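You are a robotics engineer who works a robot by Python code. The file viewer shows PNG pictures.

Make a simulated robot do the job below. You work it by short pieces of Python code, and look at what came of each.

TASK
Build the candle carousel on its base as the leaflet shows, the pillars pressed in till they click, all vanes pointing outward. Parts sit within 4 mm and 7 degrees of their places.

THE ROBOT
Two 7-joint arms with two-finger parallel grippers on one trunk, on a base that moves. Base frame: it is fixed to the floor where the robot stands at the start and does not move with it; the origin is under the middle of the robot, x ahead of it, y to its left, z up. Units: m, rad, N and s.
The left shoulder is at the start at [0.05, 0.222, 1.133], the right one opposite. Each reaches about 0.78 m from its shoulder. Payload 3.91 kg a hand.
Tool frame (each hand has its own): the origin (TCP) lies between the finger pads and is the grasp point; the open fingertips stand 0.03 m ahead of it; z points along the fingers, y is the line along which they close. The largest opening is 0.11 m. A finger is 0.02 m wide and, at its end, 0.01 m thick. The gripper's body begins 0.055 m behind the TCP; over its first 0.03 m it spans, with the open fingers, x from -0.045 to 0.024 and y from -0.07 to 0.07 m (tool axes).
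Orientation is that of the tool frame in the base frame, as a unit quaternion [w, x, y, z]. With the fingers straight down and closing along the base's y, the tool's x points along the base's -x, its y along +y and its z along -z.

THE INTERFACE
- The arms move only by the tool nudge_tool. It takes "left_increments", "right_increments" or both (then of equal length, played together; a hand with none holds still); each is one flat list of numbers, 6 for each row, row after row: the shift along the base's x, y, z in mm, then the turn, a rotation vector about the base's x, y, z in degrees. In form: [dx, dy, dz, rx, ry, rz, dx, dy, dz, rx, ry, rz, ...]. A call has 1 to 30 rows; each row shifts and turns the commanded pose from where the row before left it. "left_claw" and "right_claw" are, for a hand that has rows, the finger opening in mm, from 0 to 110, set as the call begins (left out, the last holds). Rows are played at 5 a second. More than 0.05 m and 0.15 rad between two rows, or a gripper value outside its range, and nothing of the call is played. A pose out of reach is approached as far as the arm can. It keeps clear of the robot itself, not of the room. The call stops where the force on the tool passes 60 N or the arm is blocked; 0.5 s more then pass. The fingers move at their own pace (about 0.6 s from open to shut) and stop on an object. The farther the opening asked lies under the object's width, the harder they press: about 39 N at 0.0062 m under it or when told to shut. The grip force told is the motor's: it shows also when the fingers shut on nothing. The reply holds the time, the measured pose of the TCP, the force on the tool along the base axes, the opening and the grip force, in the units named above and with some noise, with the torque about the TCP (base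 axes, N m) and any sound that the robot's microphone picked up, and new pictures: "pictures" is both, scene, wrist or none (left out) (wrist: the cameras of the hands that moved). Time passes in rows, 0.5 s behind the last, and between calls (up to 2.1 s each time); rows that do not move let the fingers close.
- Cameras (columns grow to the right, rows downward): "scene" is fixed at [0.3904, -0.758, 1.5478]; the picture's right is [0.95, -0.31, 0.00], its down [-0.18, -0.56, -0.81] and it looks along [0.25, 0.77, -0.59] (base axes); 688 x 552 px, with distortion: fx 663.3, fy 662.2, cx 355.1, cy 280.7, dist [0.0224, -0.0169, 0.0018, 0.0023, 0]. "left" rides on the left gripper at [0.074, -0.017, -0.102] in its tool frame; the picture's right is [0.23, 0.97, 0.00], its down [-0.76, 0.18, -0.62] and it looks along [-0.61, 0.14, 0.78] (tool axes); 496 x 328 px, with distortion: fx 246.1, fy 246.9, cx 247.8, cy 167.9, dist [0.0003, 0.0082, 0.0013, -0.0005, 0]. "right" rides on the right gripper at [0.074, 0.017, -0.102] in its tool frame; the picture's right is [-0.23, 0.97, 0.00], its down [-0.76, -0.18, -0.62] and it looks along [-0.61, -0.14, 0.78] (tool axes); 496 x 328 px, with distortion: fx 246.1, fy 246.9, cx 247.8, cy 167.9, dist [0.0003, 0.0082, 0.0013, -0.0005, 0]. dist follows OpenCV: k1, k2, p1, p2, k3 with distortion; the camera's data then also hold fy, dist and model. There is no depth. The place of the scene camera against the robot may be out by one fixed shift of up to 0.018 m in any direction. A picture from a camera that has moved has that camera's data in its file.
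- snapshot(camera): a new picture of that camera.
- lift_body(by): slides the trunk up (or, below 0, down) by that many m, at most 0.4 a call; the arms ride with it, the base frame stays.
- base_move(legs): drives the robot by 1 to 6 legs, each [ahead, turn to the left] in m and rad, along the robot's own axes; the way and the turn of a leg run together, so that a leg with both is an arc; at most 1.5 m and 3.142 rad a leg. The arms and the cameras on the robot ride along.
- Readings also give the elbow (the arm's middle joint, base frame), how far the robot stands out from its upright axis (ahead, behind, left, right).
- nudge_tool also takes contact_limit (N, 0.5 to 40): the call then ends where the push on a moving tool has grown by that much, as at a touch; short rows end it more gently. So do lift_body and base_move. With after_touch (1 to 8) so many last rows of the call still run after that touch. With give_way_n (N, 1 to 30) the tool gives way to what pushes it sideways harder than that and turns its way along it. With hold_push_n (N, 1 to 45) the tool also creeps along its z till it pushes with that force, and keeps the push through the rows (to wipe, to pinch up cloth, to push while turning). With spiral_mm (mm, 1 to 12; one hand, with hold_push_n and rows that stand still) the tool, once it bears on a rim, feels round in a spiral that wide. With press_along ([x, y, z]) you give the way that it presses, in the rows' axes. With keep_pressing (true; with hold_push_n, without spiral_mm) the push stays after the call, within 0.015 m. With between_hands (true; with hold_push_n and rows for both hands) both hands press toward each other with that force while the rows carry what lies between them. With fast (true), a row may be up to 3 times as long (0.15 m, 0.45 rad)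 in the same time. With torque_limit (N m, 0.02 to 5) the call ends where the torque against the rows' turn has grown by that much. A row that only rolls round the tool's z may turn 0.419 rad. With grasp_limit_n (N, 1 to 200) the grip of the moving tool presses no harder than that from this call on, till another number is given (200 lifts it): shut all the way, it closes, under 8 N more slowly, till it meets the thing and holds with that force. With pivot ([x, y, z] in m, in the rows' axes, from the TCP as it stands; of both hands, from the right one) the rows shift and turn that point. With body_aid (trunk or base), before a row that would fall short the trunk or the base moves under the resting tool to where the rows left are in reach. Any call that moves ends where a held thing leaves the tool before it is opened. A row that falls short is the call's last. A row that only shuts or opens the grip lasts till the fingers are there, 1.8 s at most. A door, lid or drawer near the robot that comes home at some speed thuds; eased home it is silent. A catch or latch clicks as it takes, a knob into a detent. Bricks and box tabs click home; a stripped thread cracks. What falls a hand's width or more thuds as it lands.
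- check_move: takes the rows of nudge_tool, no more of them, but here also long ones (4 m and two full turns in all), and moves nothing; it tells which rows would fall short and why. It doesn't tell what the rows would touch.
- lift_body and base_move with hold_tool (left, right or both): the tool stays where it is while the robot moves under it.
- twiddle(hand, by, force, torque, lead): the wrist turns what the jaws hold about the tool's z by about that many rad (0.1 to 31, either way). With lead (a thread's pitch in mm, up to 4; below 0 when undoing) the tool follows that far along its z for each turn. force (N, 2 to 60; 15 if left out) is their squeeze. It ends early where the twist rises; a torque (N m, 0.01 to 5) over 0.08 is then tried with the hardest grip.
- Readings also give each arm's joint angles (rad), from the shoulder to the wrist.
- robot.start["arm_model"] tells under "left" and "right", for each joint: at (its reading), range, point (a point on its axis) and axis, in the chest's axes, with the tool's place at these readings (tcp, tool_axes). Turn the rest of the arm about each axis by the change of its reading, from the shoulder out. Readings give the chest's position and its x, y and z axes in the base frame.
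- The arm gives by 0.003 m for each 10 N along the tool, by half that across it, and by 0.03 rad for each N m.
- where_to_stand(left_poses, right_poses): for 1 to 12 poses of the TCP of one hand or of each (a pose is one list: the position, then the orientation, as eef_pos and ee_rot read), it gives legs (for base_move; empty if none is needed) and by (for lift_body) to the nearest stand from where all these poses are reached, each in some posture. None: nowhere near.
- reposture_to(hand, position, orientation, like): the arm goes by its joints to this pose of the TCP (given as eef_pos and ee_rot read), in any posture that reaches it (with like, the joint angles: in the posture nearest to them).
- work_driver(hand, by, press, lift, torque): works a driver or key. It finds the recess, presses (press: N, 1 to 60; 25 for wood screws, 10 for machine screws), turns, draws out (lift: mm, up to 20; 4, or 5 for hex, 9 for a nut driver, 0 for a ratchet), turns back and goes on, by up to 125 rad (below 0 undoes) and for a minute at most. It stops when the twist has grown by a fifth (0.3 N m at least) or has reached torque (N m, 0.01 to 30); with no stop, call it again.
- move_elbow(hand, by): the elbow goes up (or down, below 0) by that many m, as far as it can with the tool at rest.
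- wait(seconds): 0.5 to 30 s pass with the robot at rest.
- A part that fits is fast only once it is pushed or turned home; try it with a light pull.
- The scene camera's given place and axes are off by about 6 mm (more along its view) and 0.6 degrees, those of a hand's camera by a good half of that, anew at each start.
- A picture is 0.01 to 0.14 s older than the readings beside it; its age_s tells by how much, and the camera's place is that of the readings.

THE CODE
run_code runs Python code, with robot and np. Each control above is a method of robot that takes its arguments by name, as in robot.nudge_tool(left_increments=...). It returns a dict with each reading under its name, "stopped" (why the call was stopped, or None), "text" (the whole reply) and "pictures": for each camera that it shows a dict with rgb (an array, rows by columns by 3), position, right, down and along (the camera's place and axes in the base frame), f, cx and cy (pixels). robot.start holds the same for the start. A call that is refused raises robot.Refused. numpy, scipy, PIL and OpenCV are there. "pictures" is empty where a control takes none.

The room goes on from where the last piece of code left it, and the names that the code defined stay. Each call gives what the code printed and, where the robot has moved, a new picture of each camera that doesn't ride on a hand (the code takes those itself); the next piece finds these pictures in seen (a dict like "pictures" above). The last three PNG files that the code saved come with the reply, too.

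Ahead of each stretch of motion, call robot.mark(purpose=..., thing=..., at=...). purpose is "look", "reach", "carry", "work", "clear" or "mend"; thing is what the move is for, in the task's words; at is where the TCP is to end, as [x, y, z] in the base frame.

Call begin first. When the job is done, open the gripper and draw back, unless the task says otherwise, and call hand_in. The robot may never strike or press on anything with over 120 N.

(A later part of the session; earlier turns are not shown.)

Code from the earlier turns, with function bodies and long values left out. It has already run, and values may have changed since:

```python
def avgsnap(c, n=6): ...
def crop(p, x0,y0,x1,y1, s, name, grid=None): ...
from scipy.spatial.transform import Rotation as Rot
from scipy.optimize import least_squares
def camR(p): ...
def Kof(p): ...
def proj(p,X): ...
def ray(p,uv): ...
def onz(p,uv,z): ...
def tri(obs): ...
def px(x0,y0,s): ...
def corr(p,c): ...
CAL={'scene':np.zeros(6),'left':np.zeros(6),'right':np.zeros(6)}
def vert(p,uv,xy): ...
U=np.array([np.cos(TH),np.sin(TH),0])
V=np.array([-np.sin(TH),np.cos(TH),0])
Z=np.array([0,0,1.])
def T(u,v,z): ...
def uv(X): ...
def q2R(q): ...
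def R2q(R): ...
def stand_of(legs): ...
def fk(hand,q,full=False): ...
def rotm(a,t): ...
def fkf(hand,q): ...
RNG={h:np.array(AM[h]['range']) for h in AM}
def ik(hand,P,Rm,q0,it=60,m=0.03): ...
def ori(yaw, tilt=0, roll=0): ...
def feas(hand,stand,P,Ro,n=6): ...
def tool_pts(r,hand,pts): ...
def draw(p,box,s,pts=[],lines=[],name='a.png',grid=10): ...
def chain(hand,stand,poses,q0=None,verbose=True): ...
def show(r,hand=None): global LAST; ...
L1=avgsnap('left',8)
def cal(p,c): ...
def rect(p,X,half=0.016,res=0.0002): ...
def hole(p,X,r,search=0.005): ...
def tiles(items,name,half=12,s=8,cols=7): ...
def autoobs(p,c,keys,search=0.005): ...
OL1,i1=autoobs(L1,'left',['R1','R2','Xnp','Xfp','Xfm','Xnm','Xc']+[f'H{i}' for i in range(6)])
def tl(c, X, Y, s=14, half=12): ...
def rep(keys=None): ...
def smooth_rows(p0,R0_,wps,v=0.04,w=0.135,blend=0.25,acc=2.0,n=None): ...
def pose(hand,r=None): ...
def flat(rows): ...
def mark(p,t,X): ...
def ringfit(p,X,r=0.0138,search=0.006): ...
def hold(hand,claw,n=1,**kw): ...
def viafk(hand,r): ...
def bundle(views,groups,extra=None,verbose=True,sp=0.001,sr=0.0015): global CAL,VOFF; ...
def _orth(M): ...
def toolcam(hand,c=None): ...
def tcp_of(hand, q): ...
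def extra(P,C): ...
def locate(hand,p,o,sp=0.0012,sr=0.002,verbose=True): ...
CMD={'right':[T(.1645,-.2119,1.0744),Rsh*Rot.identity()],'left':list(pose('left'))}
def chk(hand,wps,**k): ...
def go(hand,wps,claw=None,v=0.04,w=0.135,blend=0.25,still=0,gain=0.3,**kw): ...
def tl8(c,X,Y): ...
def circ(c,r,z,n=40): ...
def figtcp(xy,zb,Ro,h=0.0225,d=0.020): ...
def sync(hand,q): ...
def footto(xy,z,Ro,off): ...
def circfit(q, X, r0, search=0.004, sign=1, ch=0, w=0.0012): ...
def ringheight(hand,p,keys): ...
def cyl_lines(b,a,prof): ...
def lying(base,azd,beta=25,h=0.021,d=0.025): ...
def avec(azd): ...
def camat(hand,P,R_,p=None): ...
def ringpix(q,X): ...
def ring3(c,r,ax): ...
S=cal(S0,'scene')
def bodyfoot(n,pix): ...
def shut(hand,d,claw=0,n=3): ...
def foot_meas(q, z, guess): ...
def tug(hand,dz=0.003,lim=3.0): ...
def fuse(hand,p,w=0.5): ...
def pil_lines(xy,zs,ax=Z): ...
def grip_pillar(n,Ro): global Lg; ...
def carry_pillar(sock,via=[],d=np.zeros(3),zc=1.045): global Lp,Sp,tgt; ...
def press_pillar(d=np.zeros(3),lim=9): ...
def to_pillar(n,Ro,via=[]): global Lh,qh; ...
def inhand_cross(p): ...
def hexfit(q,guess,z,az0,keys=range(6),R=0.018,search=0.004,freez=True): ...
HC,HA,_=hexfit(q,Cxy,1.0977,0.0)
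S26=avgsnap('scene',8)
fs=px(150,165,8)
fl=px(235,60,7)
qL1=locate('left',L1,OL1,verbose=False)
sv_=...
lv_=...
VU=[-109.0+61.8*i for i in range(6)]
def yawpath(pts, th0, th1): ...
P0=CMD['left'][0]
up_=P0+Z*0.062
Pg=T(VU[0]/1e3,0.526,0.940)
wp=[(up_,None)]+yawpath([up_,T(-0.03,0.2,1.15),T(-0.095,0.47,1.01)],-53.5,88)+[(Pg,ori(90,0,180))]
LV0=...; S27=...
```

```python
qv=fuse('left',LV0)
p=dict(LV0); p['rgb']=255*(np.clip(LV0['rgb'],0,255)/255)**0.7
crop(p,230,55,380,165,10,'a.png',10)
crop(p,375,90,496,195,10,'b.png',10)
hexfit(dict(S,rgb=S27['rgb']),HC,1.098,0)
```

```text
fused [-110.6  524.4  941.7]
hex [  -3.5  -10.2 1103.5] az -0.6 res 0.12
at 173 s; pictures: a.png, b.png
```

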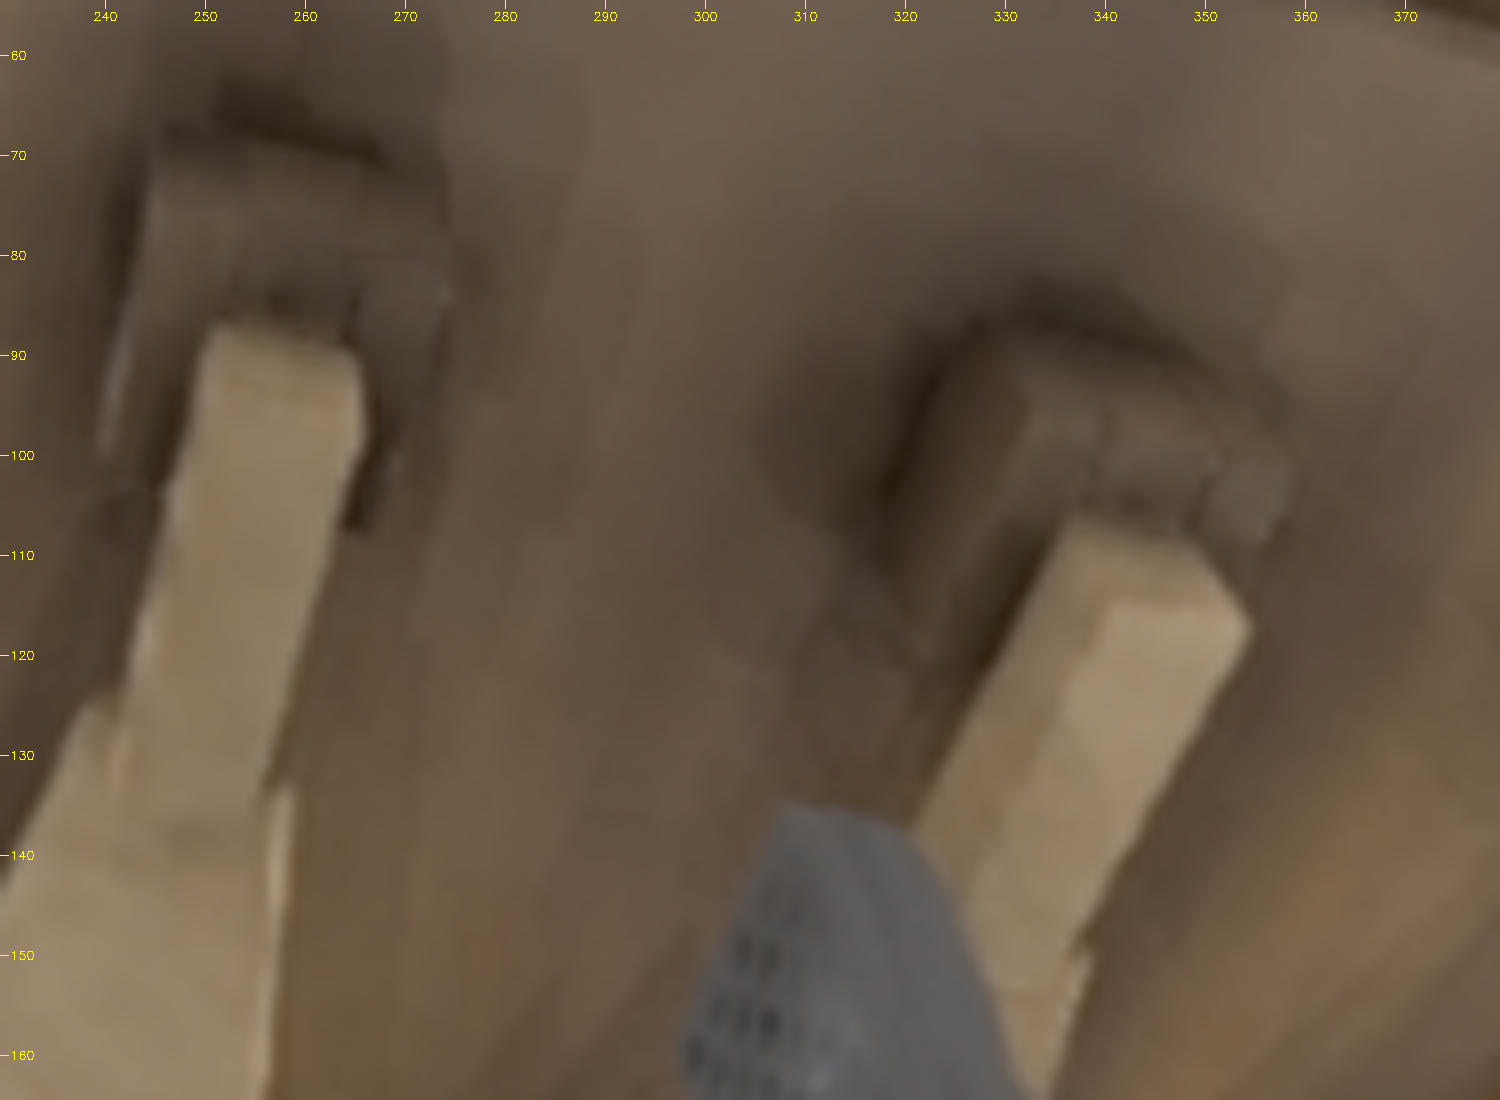

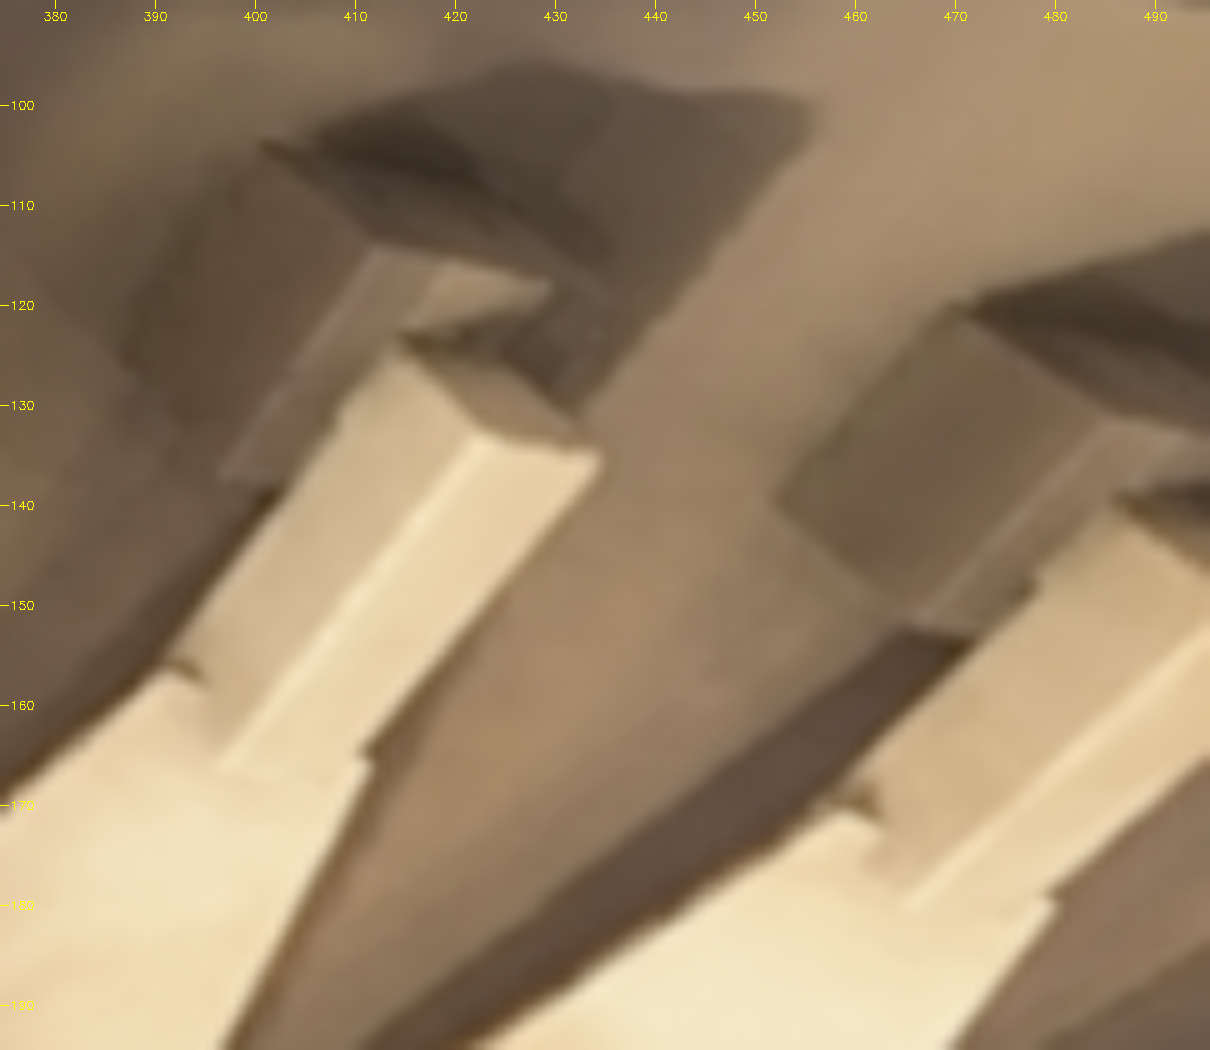

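```python
fa=px(230,55,10); fb=px(375,90,10)
hv={0:{'t0':fa(222,385),'t1':fa(368,412),'b0':fa(217,322),'b1':fa(355,350)},1:{'t0':fa(1110,603),'t1':fa(1252,622),'b0':fa(1068,515),'b1':fa(1195,538)},2:{'t0':fb(477,433),'t1':fb(603,455),'b0':fb(395,345),'f0':fb(220,770)}}
for i in range(3):
    for j in range(2):
        X,res=tri([(S,fs(*sv_[i][j])),(qv,hv[i]['t%d'%j])]); print(i,j,np.round(uv(X)*1e3,1),res)
        X,res=tri([(S,fs(*sv_[i][j])),(qv,hv[i]['t%d'%j]),(qL1,fl(*lv_[i][j]))]); print('   ',np.round(uv(X)*1e3,1),res)
# model fit with hand camera + scene
def blk(x,i):
    u0,du,ve,zt,w,h,Ln=x; u=u0+du*i
    return {'t0':T(u-w/2,ve,zt),'t1':T(u+w/2,ve,zt),'b0':T(u-w/2,ve,zt-h),'b1':T(u+w/2,ve,zt-h),'f0':T(u-w/2,ve-Ln,zt),'f1':T(u+w/2,ve-Ln,zt)}
def f(x):
    r=[]
    for i in range(3):
        b=blk(x,i); r+=[proj(qv,b[k])-o for k,o in hv[i].items()]
    for i in range(6):
        b=blk(x,i); r+=[(proj(S,b[k])-fs(*sv_[i][j]))*0.7 for j,k in enumerate(['t0','t1','f0','f1'])]
    return np.concatenate(r)
s=least_squares(f,[-.109,.062,.544,.892,.009,.009,.03],x_scale=.001); print(np.round(s.x*1e3,1),np.abs(s.fun).max()); VB=s.x
print('holder top?',[np.round(uv(onz(qv,fb(*c),z))*1e3,1) for c in [(370,245),(218,475)] for z in (0.878,0.882)],'foot',[np.round(uv(onz(qv,fb(*c),0.8615))*1e3,1) for c in [(262,148),(120,370)]])
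print('blade root',[np.round(uv(onz(qv,fb(*c),z))*1e3,1) for c,z in [((165,668),0.886),((372,762),0.891)]])
```

```text
0 0 [-113.8  543.8  893. ] [array([-0.6,  0.2]), array([1.7, 1. ])]
    [-113.9  543.7  892.9] [array([-0.6,  0.3]), array([1.5, 1.1]), array([-0. ,  0.2])]
0 1 [-104.8  544.1  892.2] [array([-0.4,  0.2]), array([1.1, 0.6])]
    [-104.7  544.3  892.4] [array([-0.4,  0. ]), array([1.2, 0.4]), array([-0.1, -0.1])]
1 0 [-52.7 543.1 892.9] [array([-0.5,  0.5]), array([1.9, 1. ])]
    [-52.8 543.2 893. ] [array([-0.6,  0.4]), array([1.9, 0.9]), array([-0.1, -0. ])]
1 1 [-43.3 544.  892.2] [array([-0.3,  0.2]), array([0.9, 0.5])]
    [-43.1 544.2 892.4] [array([-0.2,  0.1]), array([1.5, 0.4]), array([-0. , -0.3])]
2 0 [  9.2 543.7 892.5] [array([-0.4,  0.6]), array([2.2, 0.9])]
    [  9.2 543.9 892.6] [array([-0.5,  0.5]), array([2.4, 0.8]), array([-0.2, -0.1])]
2 1 [ 18.2 544.2 892.2] [array([-0.2,  0.3]), array([1.1, 0.5])]
    [ 18.7 544.6 892.4] [array([-0.1,  0.1]), array([2.3, 0.4]), array([-0. , -0.5])]
[-110.3   61.8  543.7  891.9    9.6   12.3   30.6] 1.1168352561226698
holder top? [array([  2.9, 550.2, 878. ]), array([ -0.4, 551.5, 882. ]), array([  3.7, 530.6, 878. ]), array([  0.5, 532.3, 882. ])] foot [array([  3. , 550.3, 861.5]), array([  3.4, 530.5, 861.5])]
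blade root [array([  3.6, 517.6, 886. ]), array([ 20. , 516.1, 891. ])]
at 173 s; pictures: none, as the robot has not moved
```

```python
VU=[(VB[0]+VB[1]*i)*1e3 for i in range(6)]
Pg=T(VU[0]/1e3,0.5285,0.913)
mark('reach','vane 1',Pg)
r=go('left',[(Pg,ori(90,0,180))],claw=20,v=0.012)
LV1=avgsnap('left',8)
qv1=fuse('left',LV1)
def boxlines(b,h):
    t=[b['t0'],b['t1'],b['f1'],b['f0'],b['t0']]; return [t,[b['t0'],b['b0'],b['b1'],b['t1']]]
draw(qv1,(200,50,330,200),8,lines=boxlines(blk(VB,0),0),name='a.png')
crop(LV1,200,50,330,200,8,'b.png',10)
```

```text
t 174.3 stopped: None
  left uvz [-0.1068  0.5306  0.9131] F [0.3, -0.5, -1.2] T [0.0, -0.02, 0.01] w 0.02 gf 0.0 q [1.368, 2.484, -1.89, 1.988, -1.599, 1.101, 1.688]
  >> ["left joints allow a turn about the tool's z of: [4.538, -1.222]"]
  off mm [3.4 2.1 0.1] deg [-0.07 -0.09  0.08]
fused [-107.5  530.7  913.4]
at 174 s; pictures: scene, a.png, b.png
```

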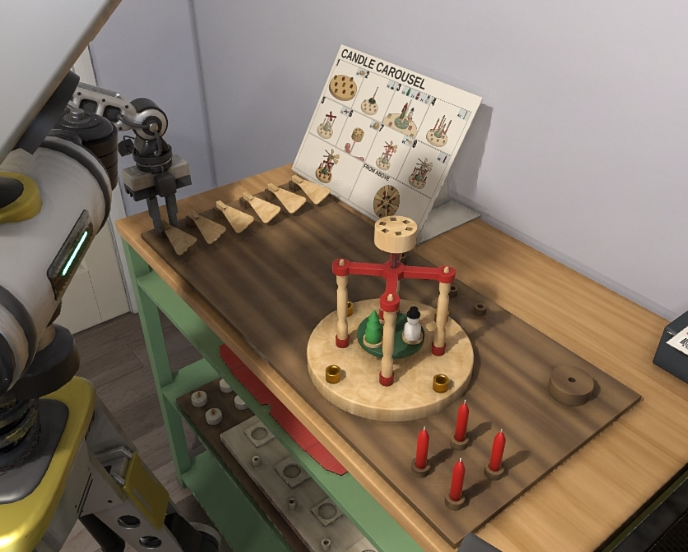

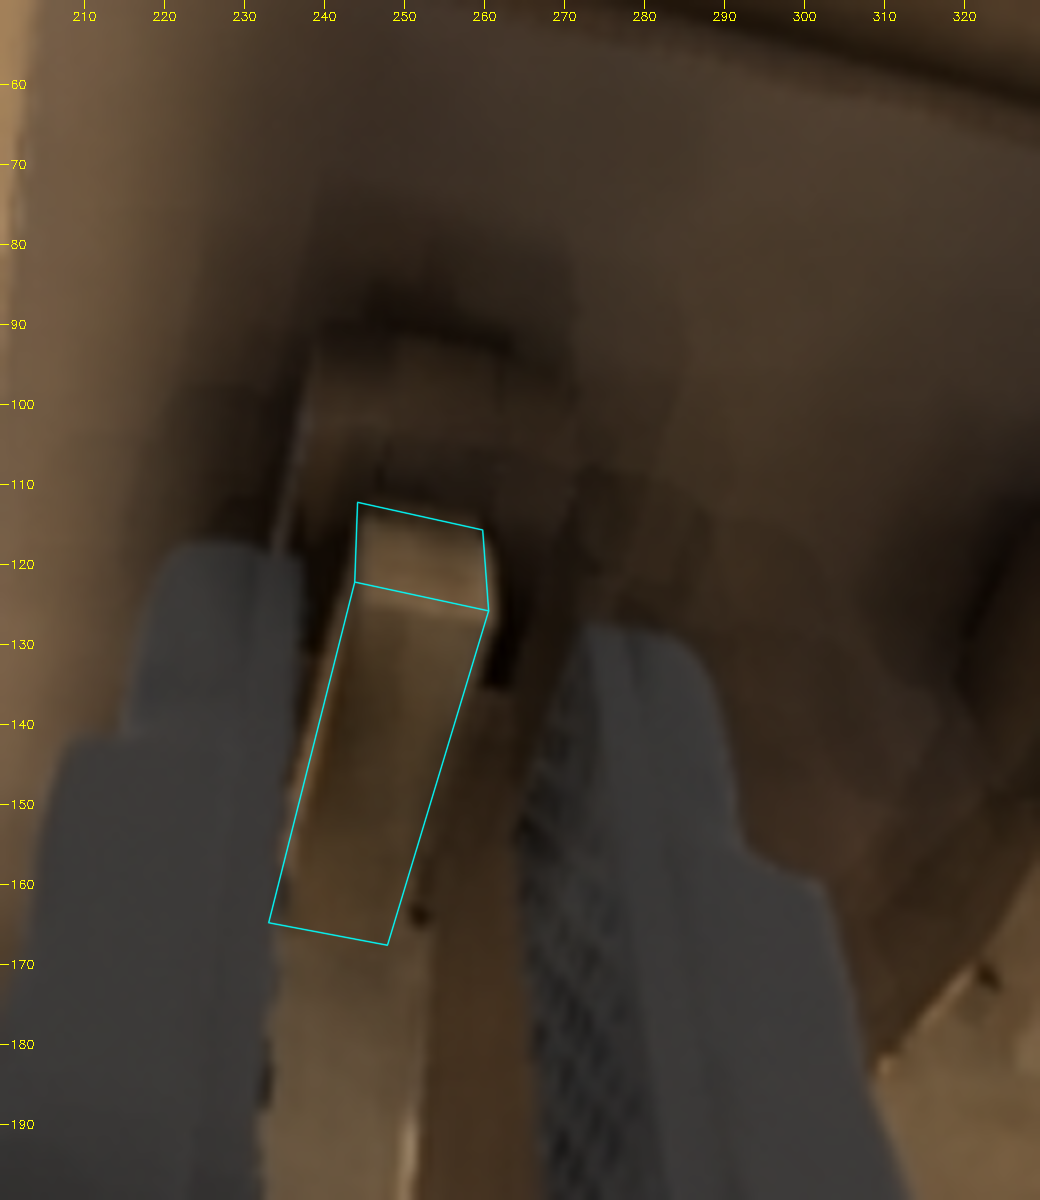

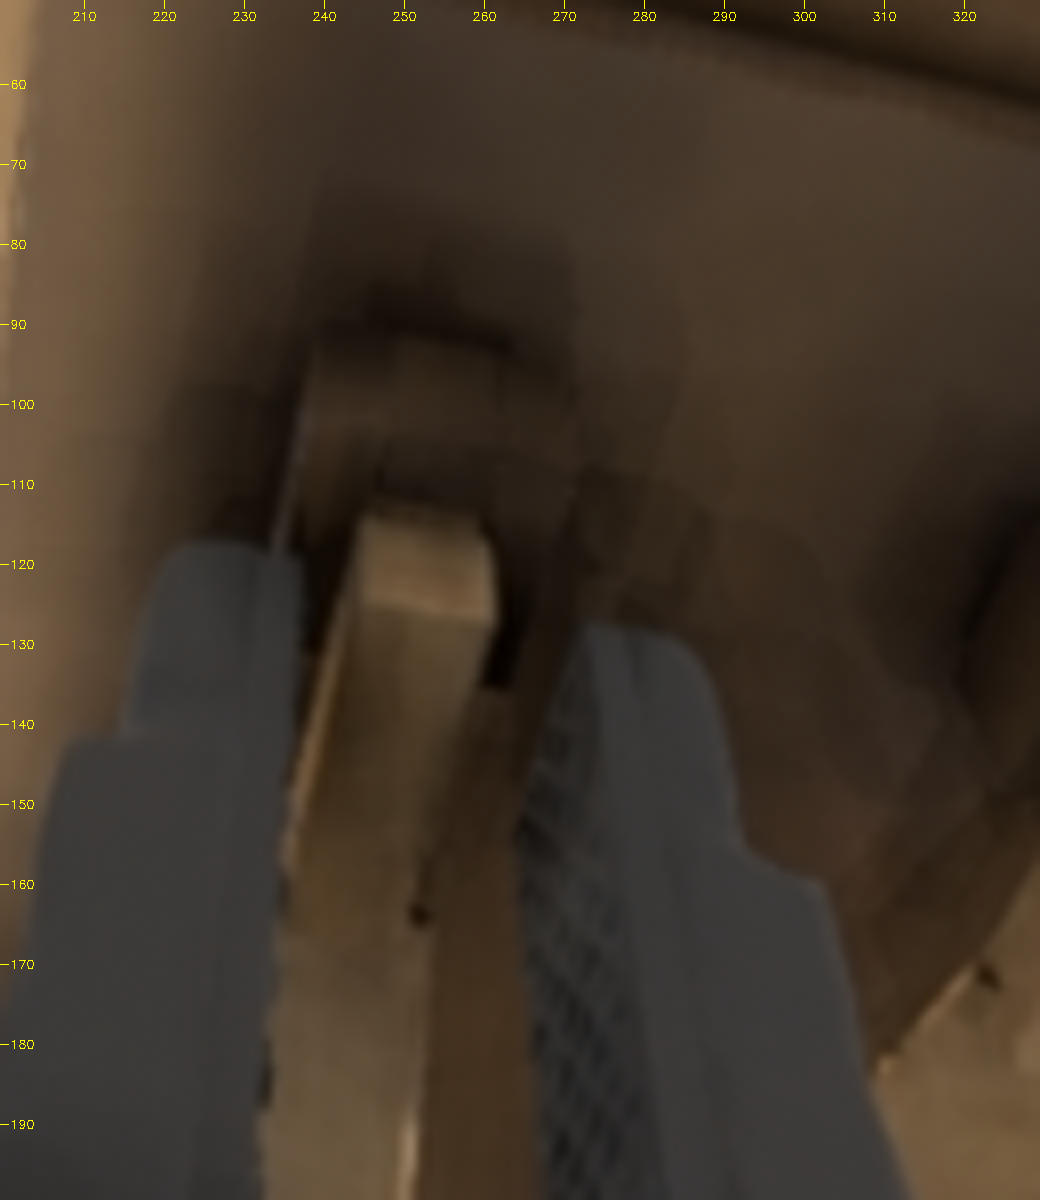

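```python
mark('reach','vane 1',Pg)
r=shut('left',-0.0022*U-0.0028*V-0.0003*Z,claw=0,n=3)
LV2=avgsnap('left',8)
qv2=fuse('left',LV2)
draw(qv2,(200,50,330,230),6,lines=boxlines(blk(VB,0),0),name='a.png')
crop(LV2,200,50,330,230,6,'b.png',10)
```

```text
t 175.1 stopped: None
  left uvz [-0.1099  0.5301  0.9133] F [-0.6, 4.5, -0.4] T [0.11, 0.04, 0.0] w 0.0087 gf 39.2 q [1.316, 2.485, -1.88, 2.007, -1.583, 1.065, 1.7]
  >> ["left joints allow a turn about the tool's z of: [4.712, -1.222]"]
fused [-110.4  529.3  913.4]
at 175 s; pictures: scene, a.png, b.png
```

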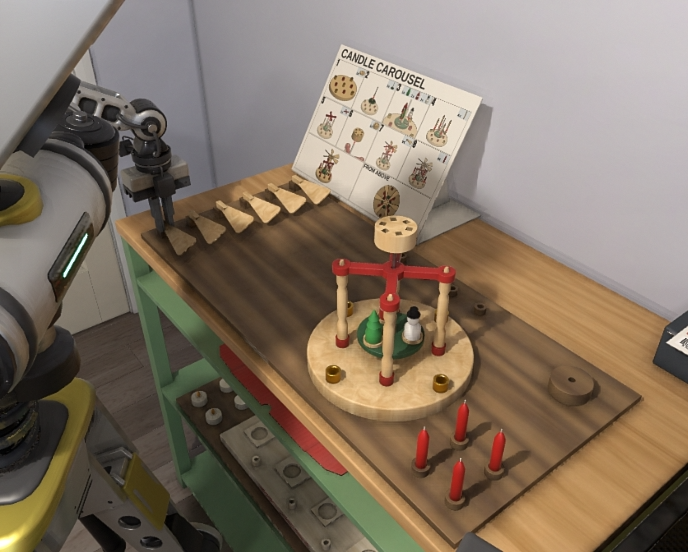

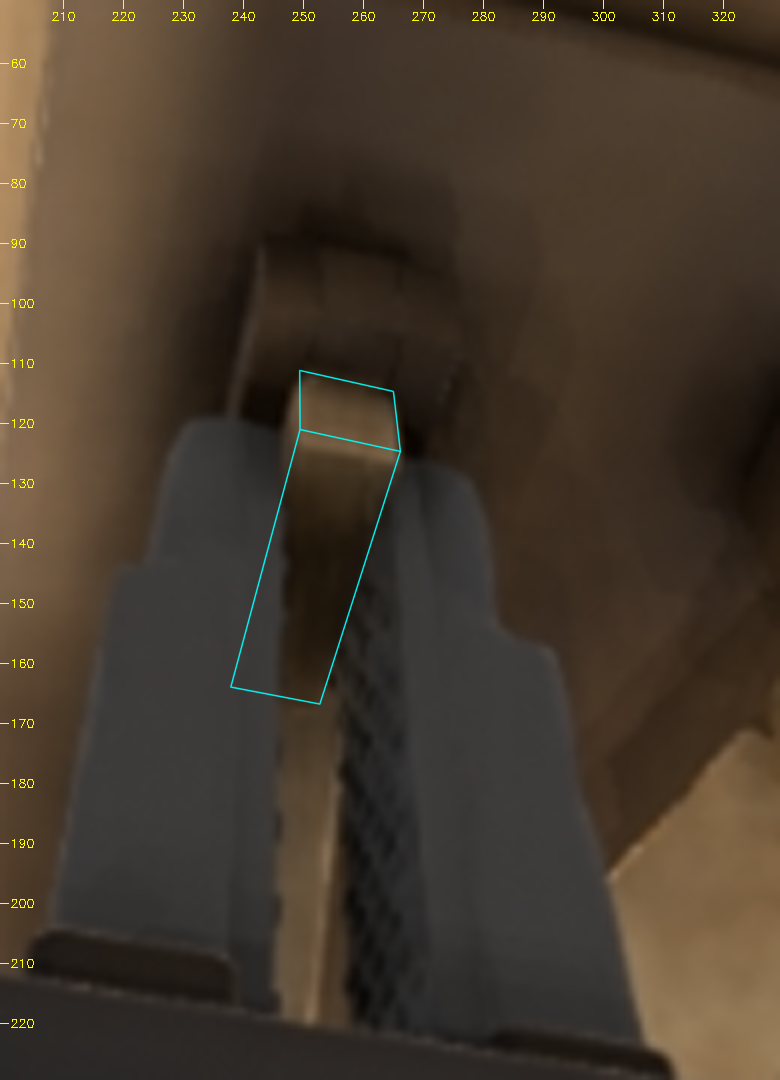

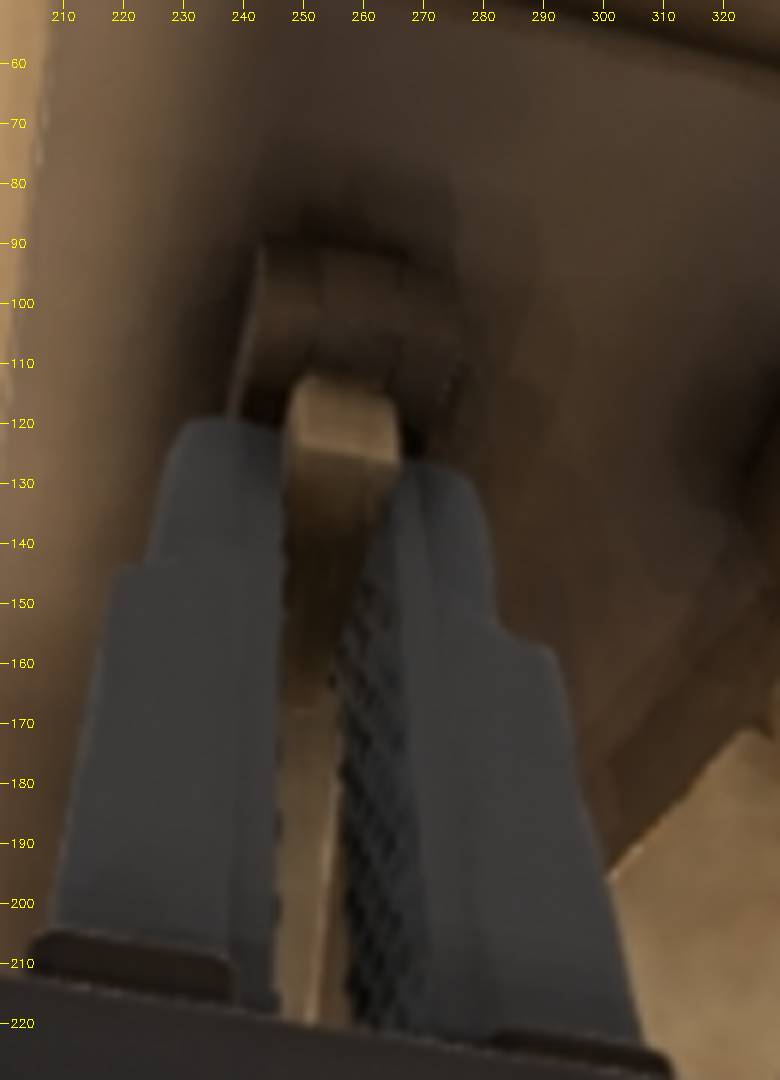

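```python
def smooth_rows(p0,R0_,wps,v=0.04,w=0.135,blend=0.25,acc=2.0,n=None):
    Ps=[np.array(p0,float)];Rs=[R0_];vs_=[]
    for wp_ in wps: Ps.append(np.array(wp_[0],float)); Rs.append(Rs[-1] if wp_[1] is None else wp_[1]); vs_.append(wp_[2] if len(wp_)>2 else v)
    cost=[max(np.linalg.norm(Ps[i+1]-Ps[i])/vs_[i],(Rs[i+1]*Rs[i].inv()).magnitude()/w,1e-3) for i in range(len(wps))]
    s=np.r_[0,np.cumsum(cost)]; tot=s[-1]
    def at(t):
        i=min(max(np.searchsorted(s,t)-1,0),len(cost)-1); f=(t-s[i])/cost[i]
        return Ps[i]+f*(Ps[i+1]-Ps[i]),(Rot.from_rotvec((Rs[i+1]*Rs[i].inv()).as_rotvec()*f)*Rs[i])
    def sm(t):
        for i in range(1,len(cost)):
            b=min(blend*4,0.45*cost[i-1],0.45*cost[i])
            if abs(t-s[i])<b:
                f=(t-s[i]+b)/(2*b); a=at(s[i]-b+f*b); c=at(s[i]+f*b)
                return a[0]+f*(c[0]-a[0]),Rot.from_rotvec((c[1]*a[1].inv()).as_rotvec()*f)*a[1]
        return at(t)
    N=n or int(np.ceil(tot+min(acc,tot*0.6)-1e-6)); N=max(N,1)
    a=min(acc,N/2.); tt=(np.arange(N)+0.5); vel=np.minimum(1,np.minimum(tt,N-tt)/a); ts=np.cumsum(vel)/vel.sum()*tot
    rows=[];pp,rr=Ps[0],Rs[0]
    for t in ts:
        P,R_=sm(min(t,tot)); rows.append(np.r_[(P-pp)*1000,np.degrees((R_*rr.inv()).as_rotvec())]); pp,rr=P,R_
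    return np.array(rows)
P0=CMD['left'][0]
HC=T(0.0044,-0.0025,1.098)
Ph=HC+0.029*avec(120)+Z*0.056
l1=P0+Z*0.024+V*0.0006; l2=P0+Z*0.05+V*0.0006
wp=[(l1,None,0.01),(l2,None,0.025)]+yawpath([l2,T(-0.09,0.40,1.08),T(-0.04,0.13,1.175),Ph+Z*0.012],90,-60)+[(Ph,None,0.015)]
if chk('left',wp):
    mark('carry','vane 1',Ph)
    r=go('left',wp)
    LV3=avgsnap('left',8); S28=avgsnap('scene',8)
    crop(LV3,0,0,496,328,3,'a.png',50)
    crop(LV3,200,30,320,160,9,'b.png',10)
    crop(S28,320,150,440,260,9,'c.png',10)
```

```text
26 rows: every row is in reach
t 181.4 stopped: None
  left uvz [-0.0112  0.0224  1.1505] F [-0.1, 0.5, -0.7] T [0.0, 0.01, 0.03] w 0.0087 gf 38.9 q [-0.696, 2.424, 0.904, 1.782, -0.969, 1.445, 0.387]
  >> ["left joints allow a turn about the tool's z of: [3.491, -2.618]"]
  off mm [-1.1 -0.2 -3.5] deg [-0.19 -0.18 -0.11]
at 181 s; pictures: scene, a.png, b.png, c.png
```

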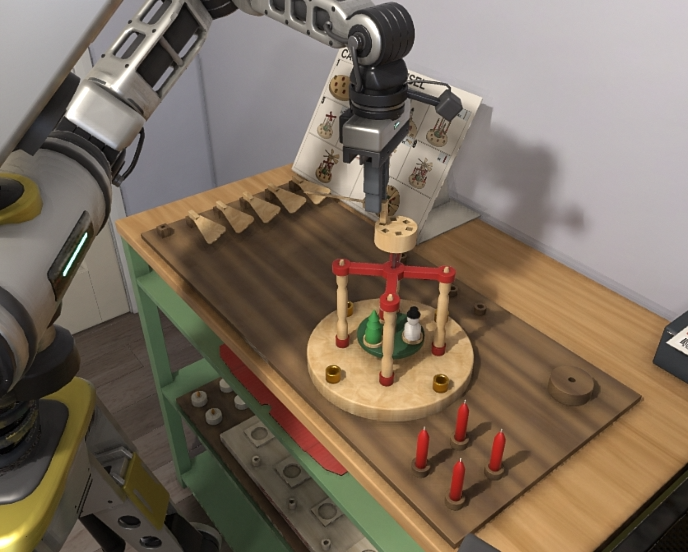

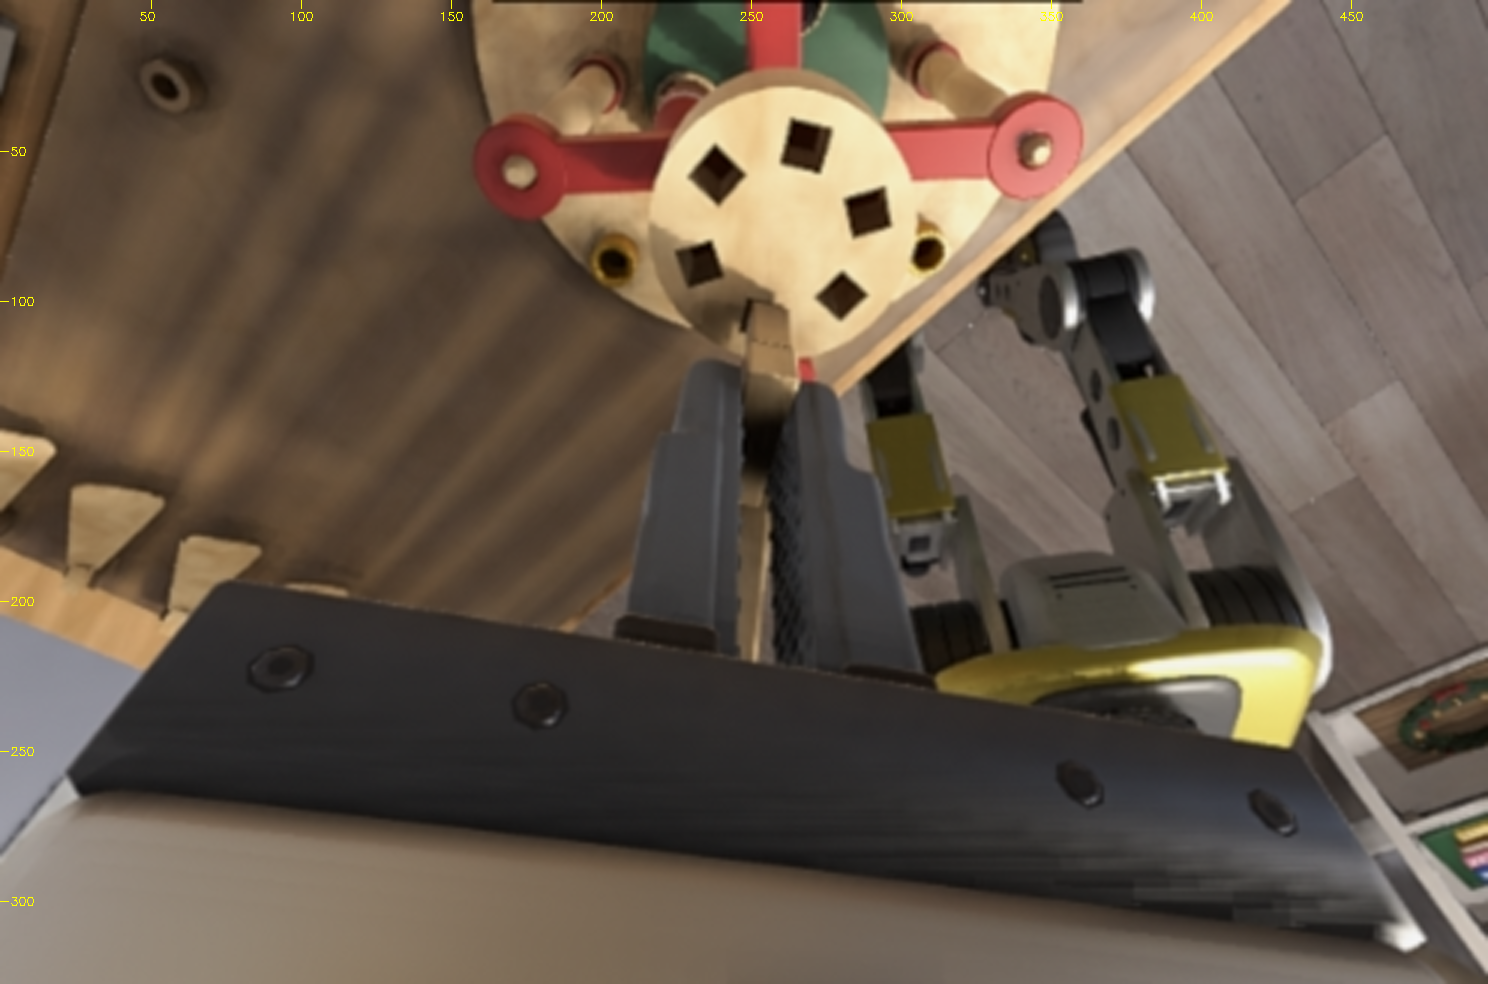

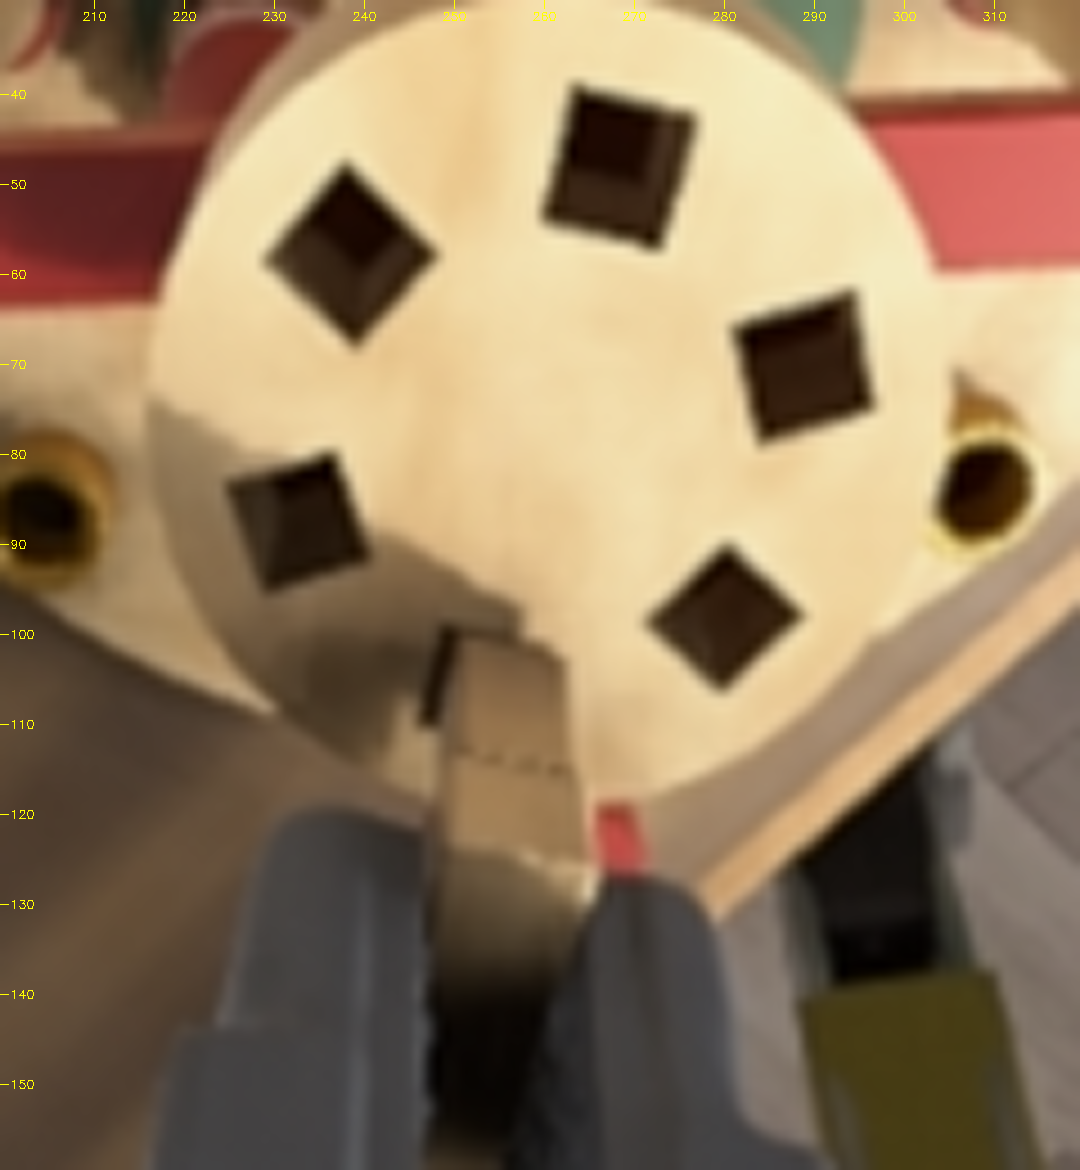

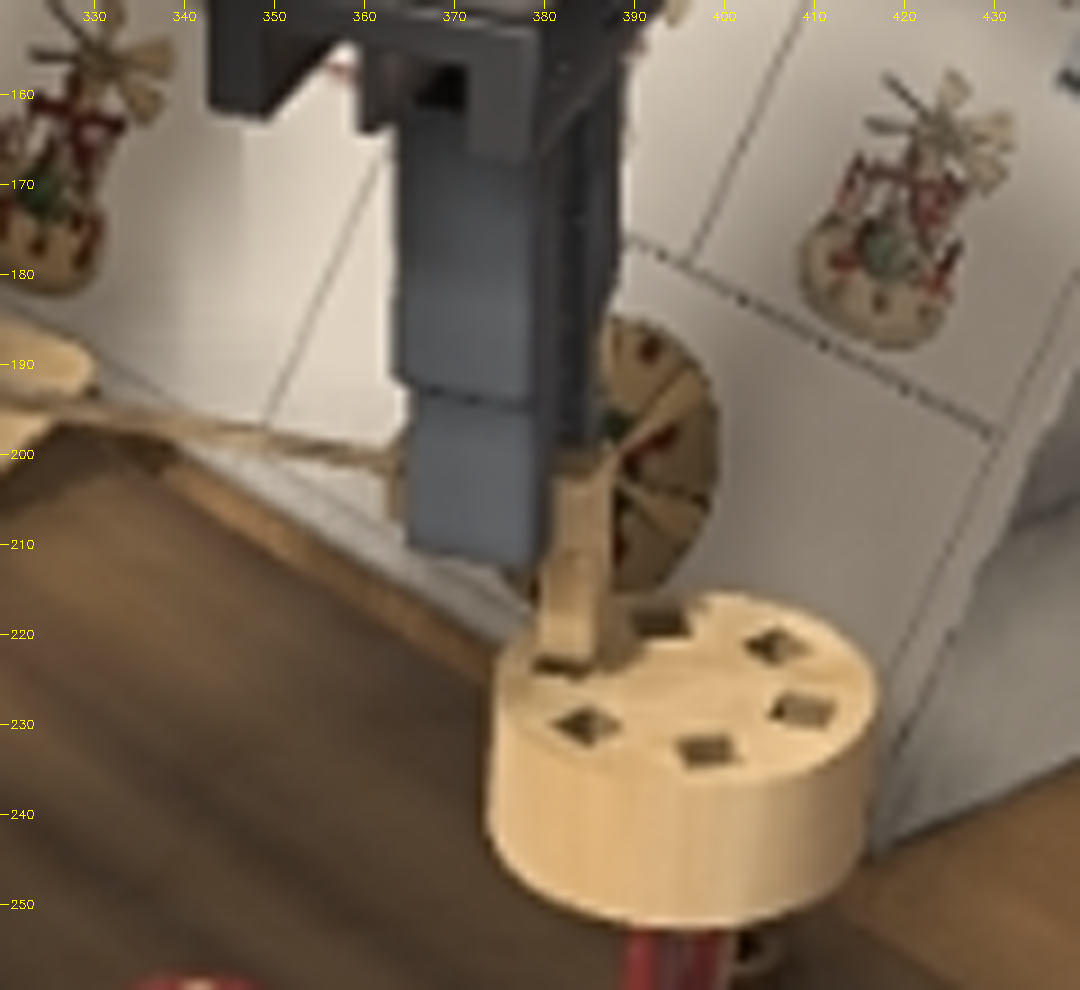

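```python
qv3=fuse('left',LV3); Pc,Rc=CMD['left']
cH,aH,obsH=hexfit(qv3,HC,1.098,0,keys=[0,1,3,4,5])
cH2,aH2,_=hexfit(qv3,HC,1.098,0,keys=[0,1,3,4,5],freez=False)
cS,aS,_=hexfit(dict(S,rgb=S28['rgb']),HC,1.098,0,keys=[0,1,3,4,5],freez=False)
tc=toolcam('left'); fb=px(200,30,9)
def onx(q,uvp,x):
    o,d=ray(q,uvp); return o+d*(x-o[0])/d[0]
for x in (0.013,0.014,0.015):
    print(x,[np.round(onx(tc,fb(*c),x)*1e3,1) for c in [(458,640),(567,662),(452,750),(580,773),(440,848),(597,868)]])
fc=px(320,150,9)
X,res=tri([(qv3,fb(567,662)),(S,fc(592,660))]); print('tip corner',np.round(uv(X)*1e3,1),np.round(Rc.inv().apply(X-Pc)*1e3,1),res)
print('hole in tool',np.round(Rc.inv().apply(cH+0.018*avec(aH+120)-Pc)*1e3,1))
print('hole sizes',[np.round(np.linalg.norm(onz(qv3,fb(*a),cH[2])-onz(qv3,fb(*b),cH[2]))*1e3,2) for a,b in [((575,84),(696,116)),((696,116),(662,250)),((662,250),(541,219)),((541,219),(575,84))]])
```

```text
fused [ -11.    22.4 1151.6]
hex [   3.9   -1.6 1098.8] az 0.2 res 0.1
hex [   3.8   -1.4 1098. ] az 0.2 res 0.22
hex [   2.9   -3.6 1097.9] az -0.5 res 0.28
0.013 [array([13. , -3.6, 53. ]), array([13. ,  4.6, 53.5]), array([13. , -4.1, 34.8]), array([13. ,  4.8, 35.6]), array([13. , -4.9, 21. ]), array([13. ,  5.2, 22.8])]
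0.014 [array([14. , -3.9, 50.6]), array([14. ,  4.3, 51.1]), array([14. , -4.4, 32.7]), array([14. ,  4.4, 33.5]), array([14. , -5.1, 19.1]), array([14. ,  4.8, 20.8])]
0.015 [array([15. , -4.1, 48.2]), array([15. ,  3.9, 48.7]), array([15. , -4.6, 30.6]), array([15. ,  4. , 31.4]), array([15. , -5.4, 17.2]), array([15. ,  4.4, 18.9])]
tip corner [  -6.7    6.9 1101.5] [15.5  4.  50.1] [array([ 0.2, -1.5]), array([-0.6, -0.4])]
hole in tool [10.1 -0.9 52.8]
hole sizes [np.float64(7.92), np.float64(8.11), np.float64(8.18), np.float64(8.1)]
at 181 s; pictures: none, as the robot has not moved
```

```python
def boxl(P,R_,x0,x1,y0,y1,z0,z1):
    c=lambda x,y,z:P+R_.apply(np.array([x,y,z])/1e3)
    a=[c(x0,y0,z0),c(x1,y0,z0),c(x1,y1,z0),c(x0,y1,z0)]; b=[c(x0,y0,z1),c(x1,y0,z1),c(x1,y1,z1),c(x0,y1,z1)]
    return [a+a[:1],b+b[:1]]+[[a[i],b[i]] for i in range(4)]
def holel(c,a,i,w=0.0083):
    e=avec(a+60*i); f_=avec(a+60*i+90); o=c+0.018*e
    return [o+w/2*(sx*e+sy*f_) for sx,sy in [(1,1),(1,-1),(-1,-1),(-1,1),(1,1)]]
def shifted(q,d): q=dict(q); q['position']=q['position']+d; return q
Sq=shifted(dict(S,rgb=S28['rgb']),cH2-cS)
ln=boxl(Pc,Rc,7.0,14.8,-3.9,3.9,31.5,49.5)+[holel(cH2,aH2,i) for i in range(6)]
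draw(Sq,(368,195,420,240),22,lines=ln,name='a.png'); crop(S28,368,195,420,240,22,'b.png',10)
draw(qv3,(225,75,295,135),16,lines=ln,name='c.png')
```

```text
at 181 s; pictures: a.png, b.png, c.png
```

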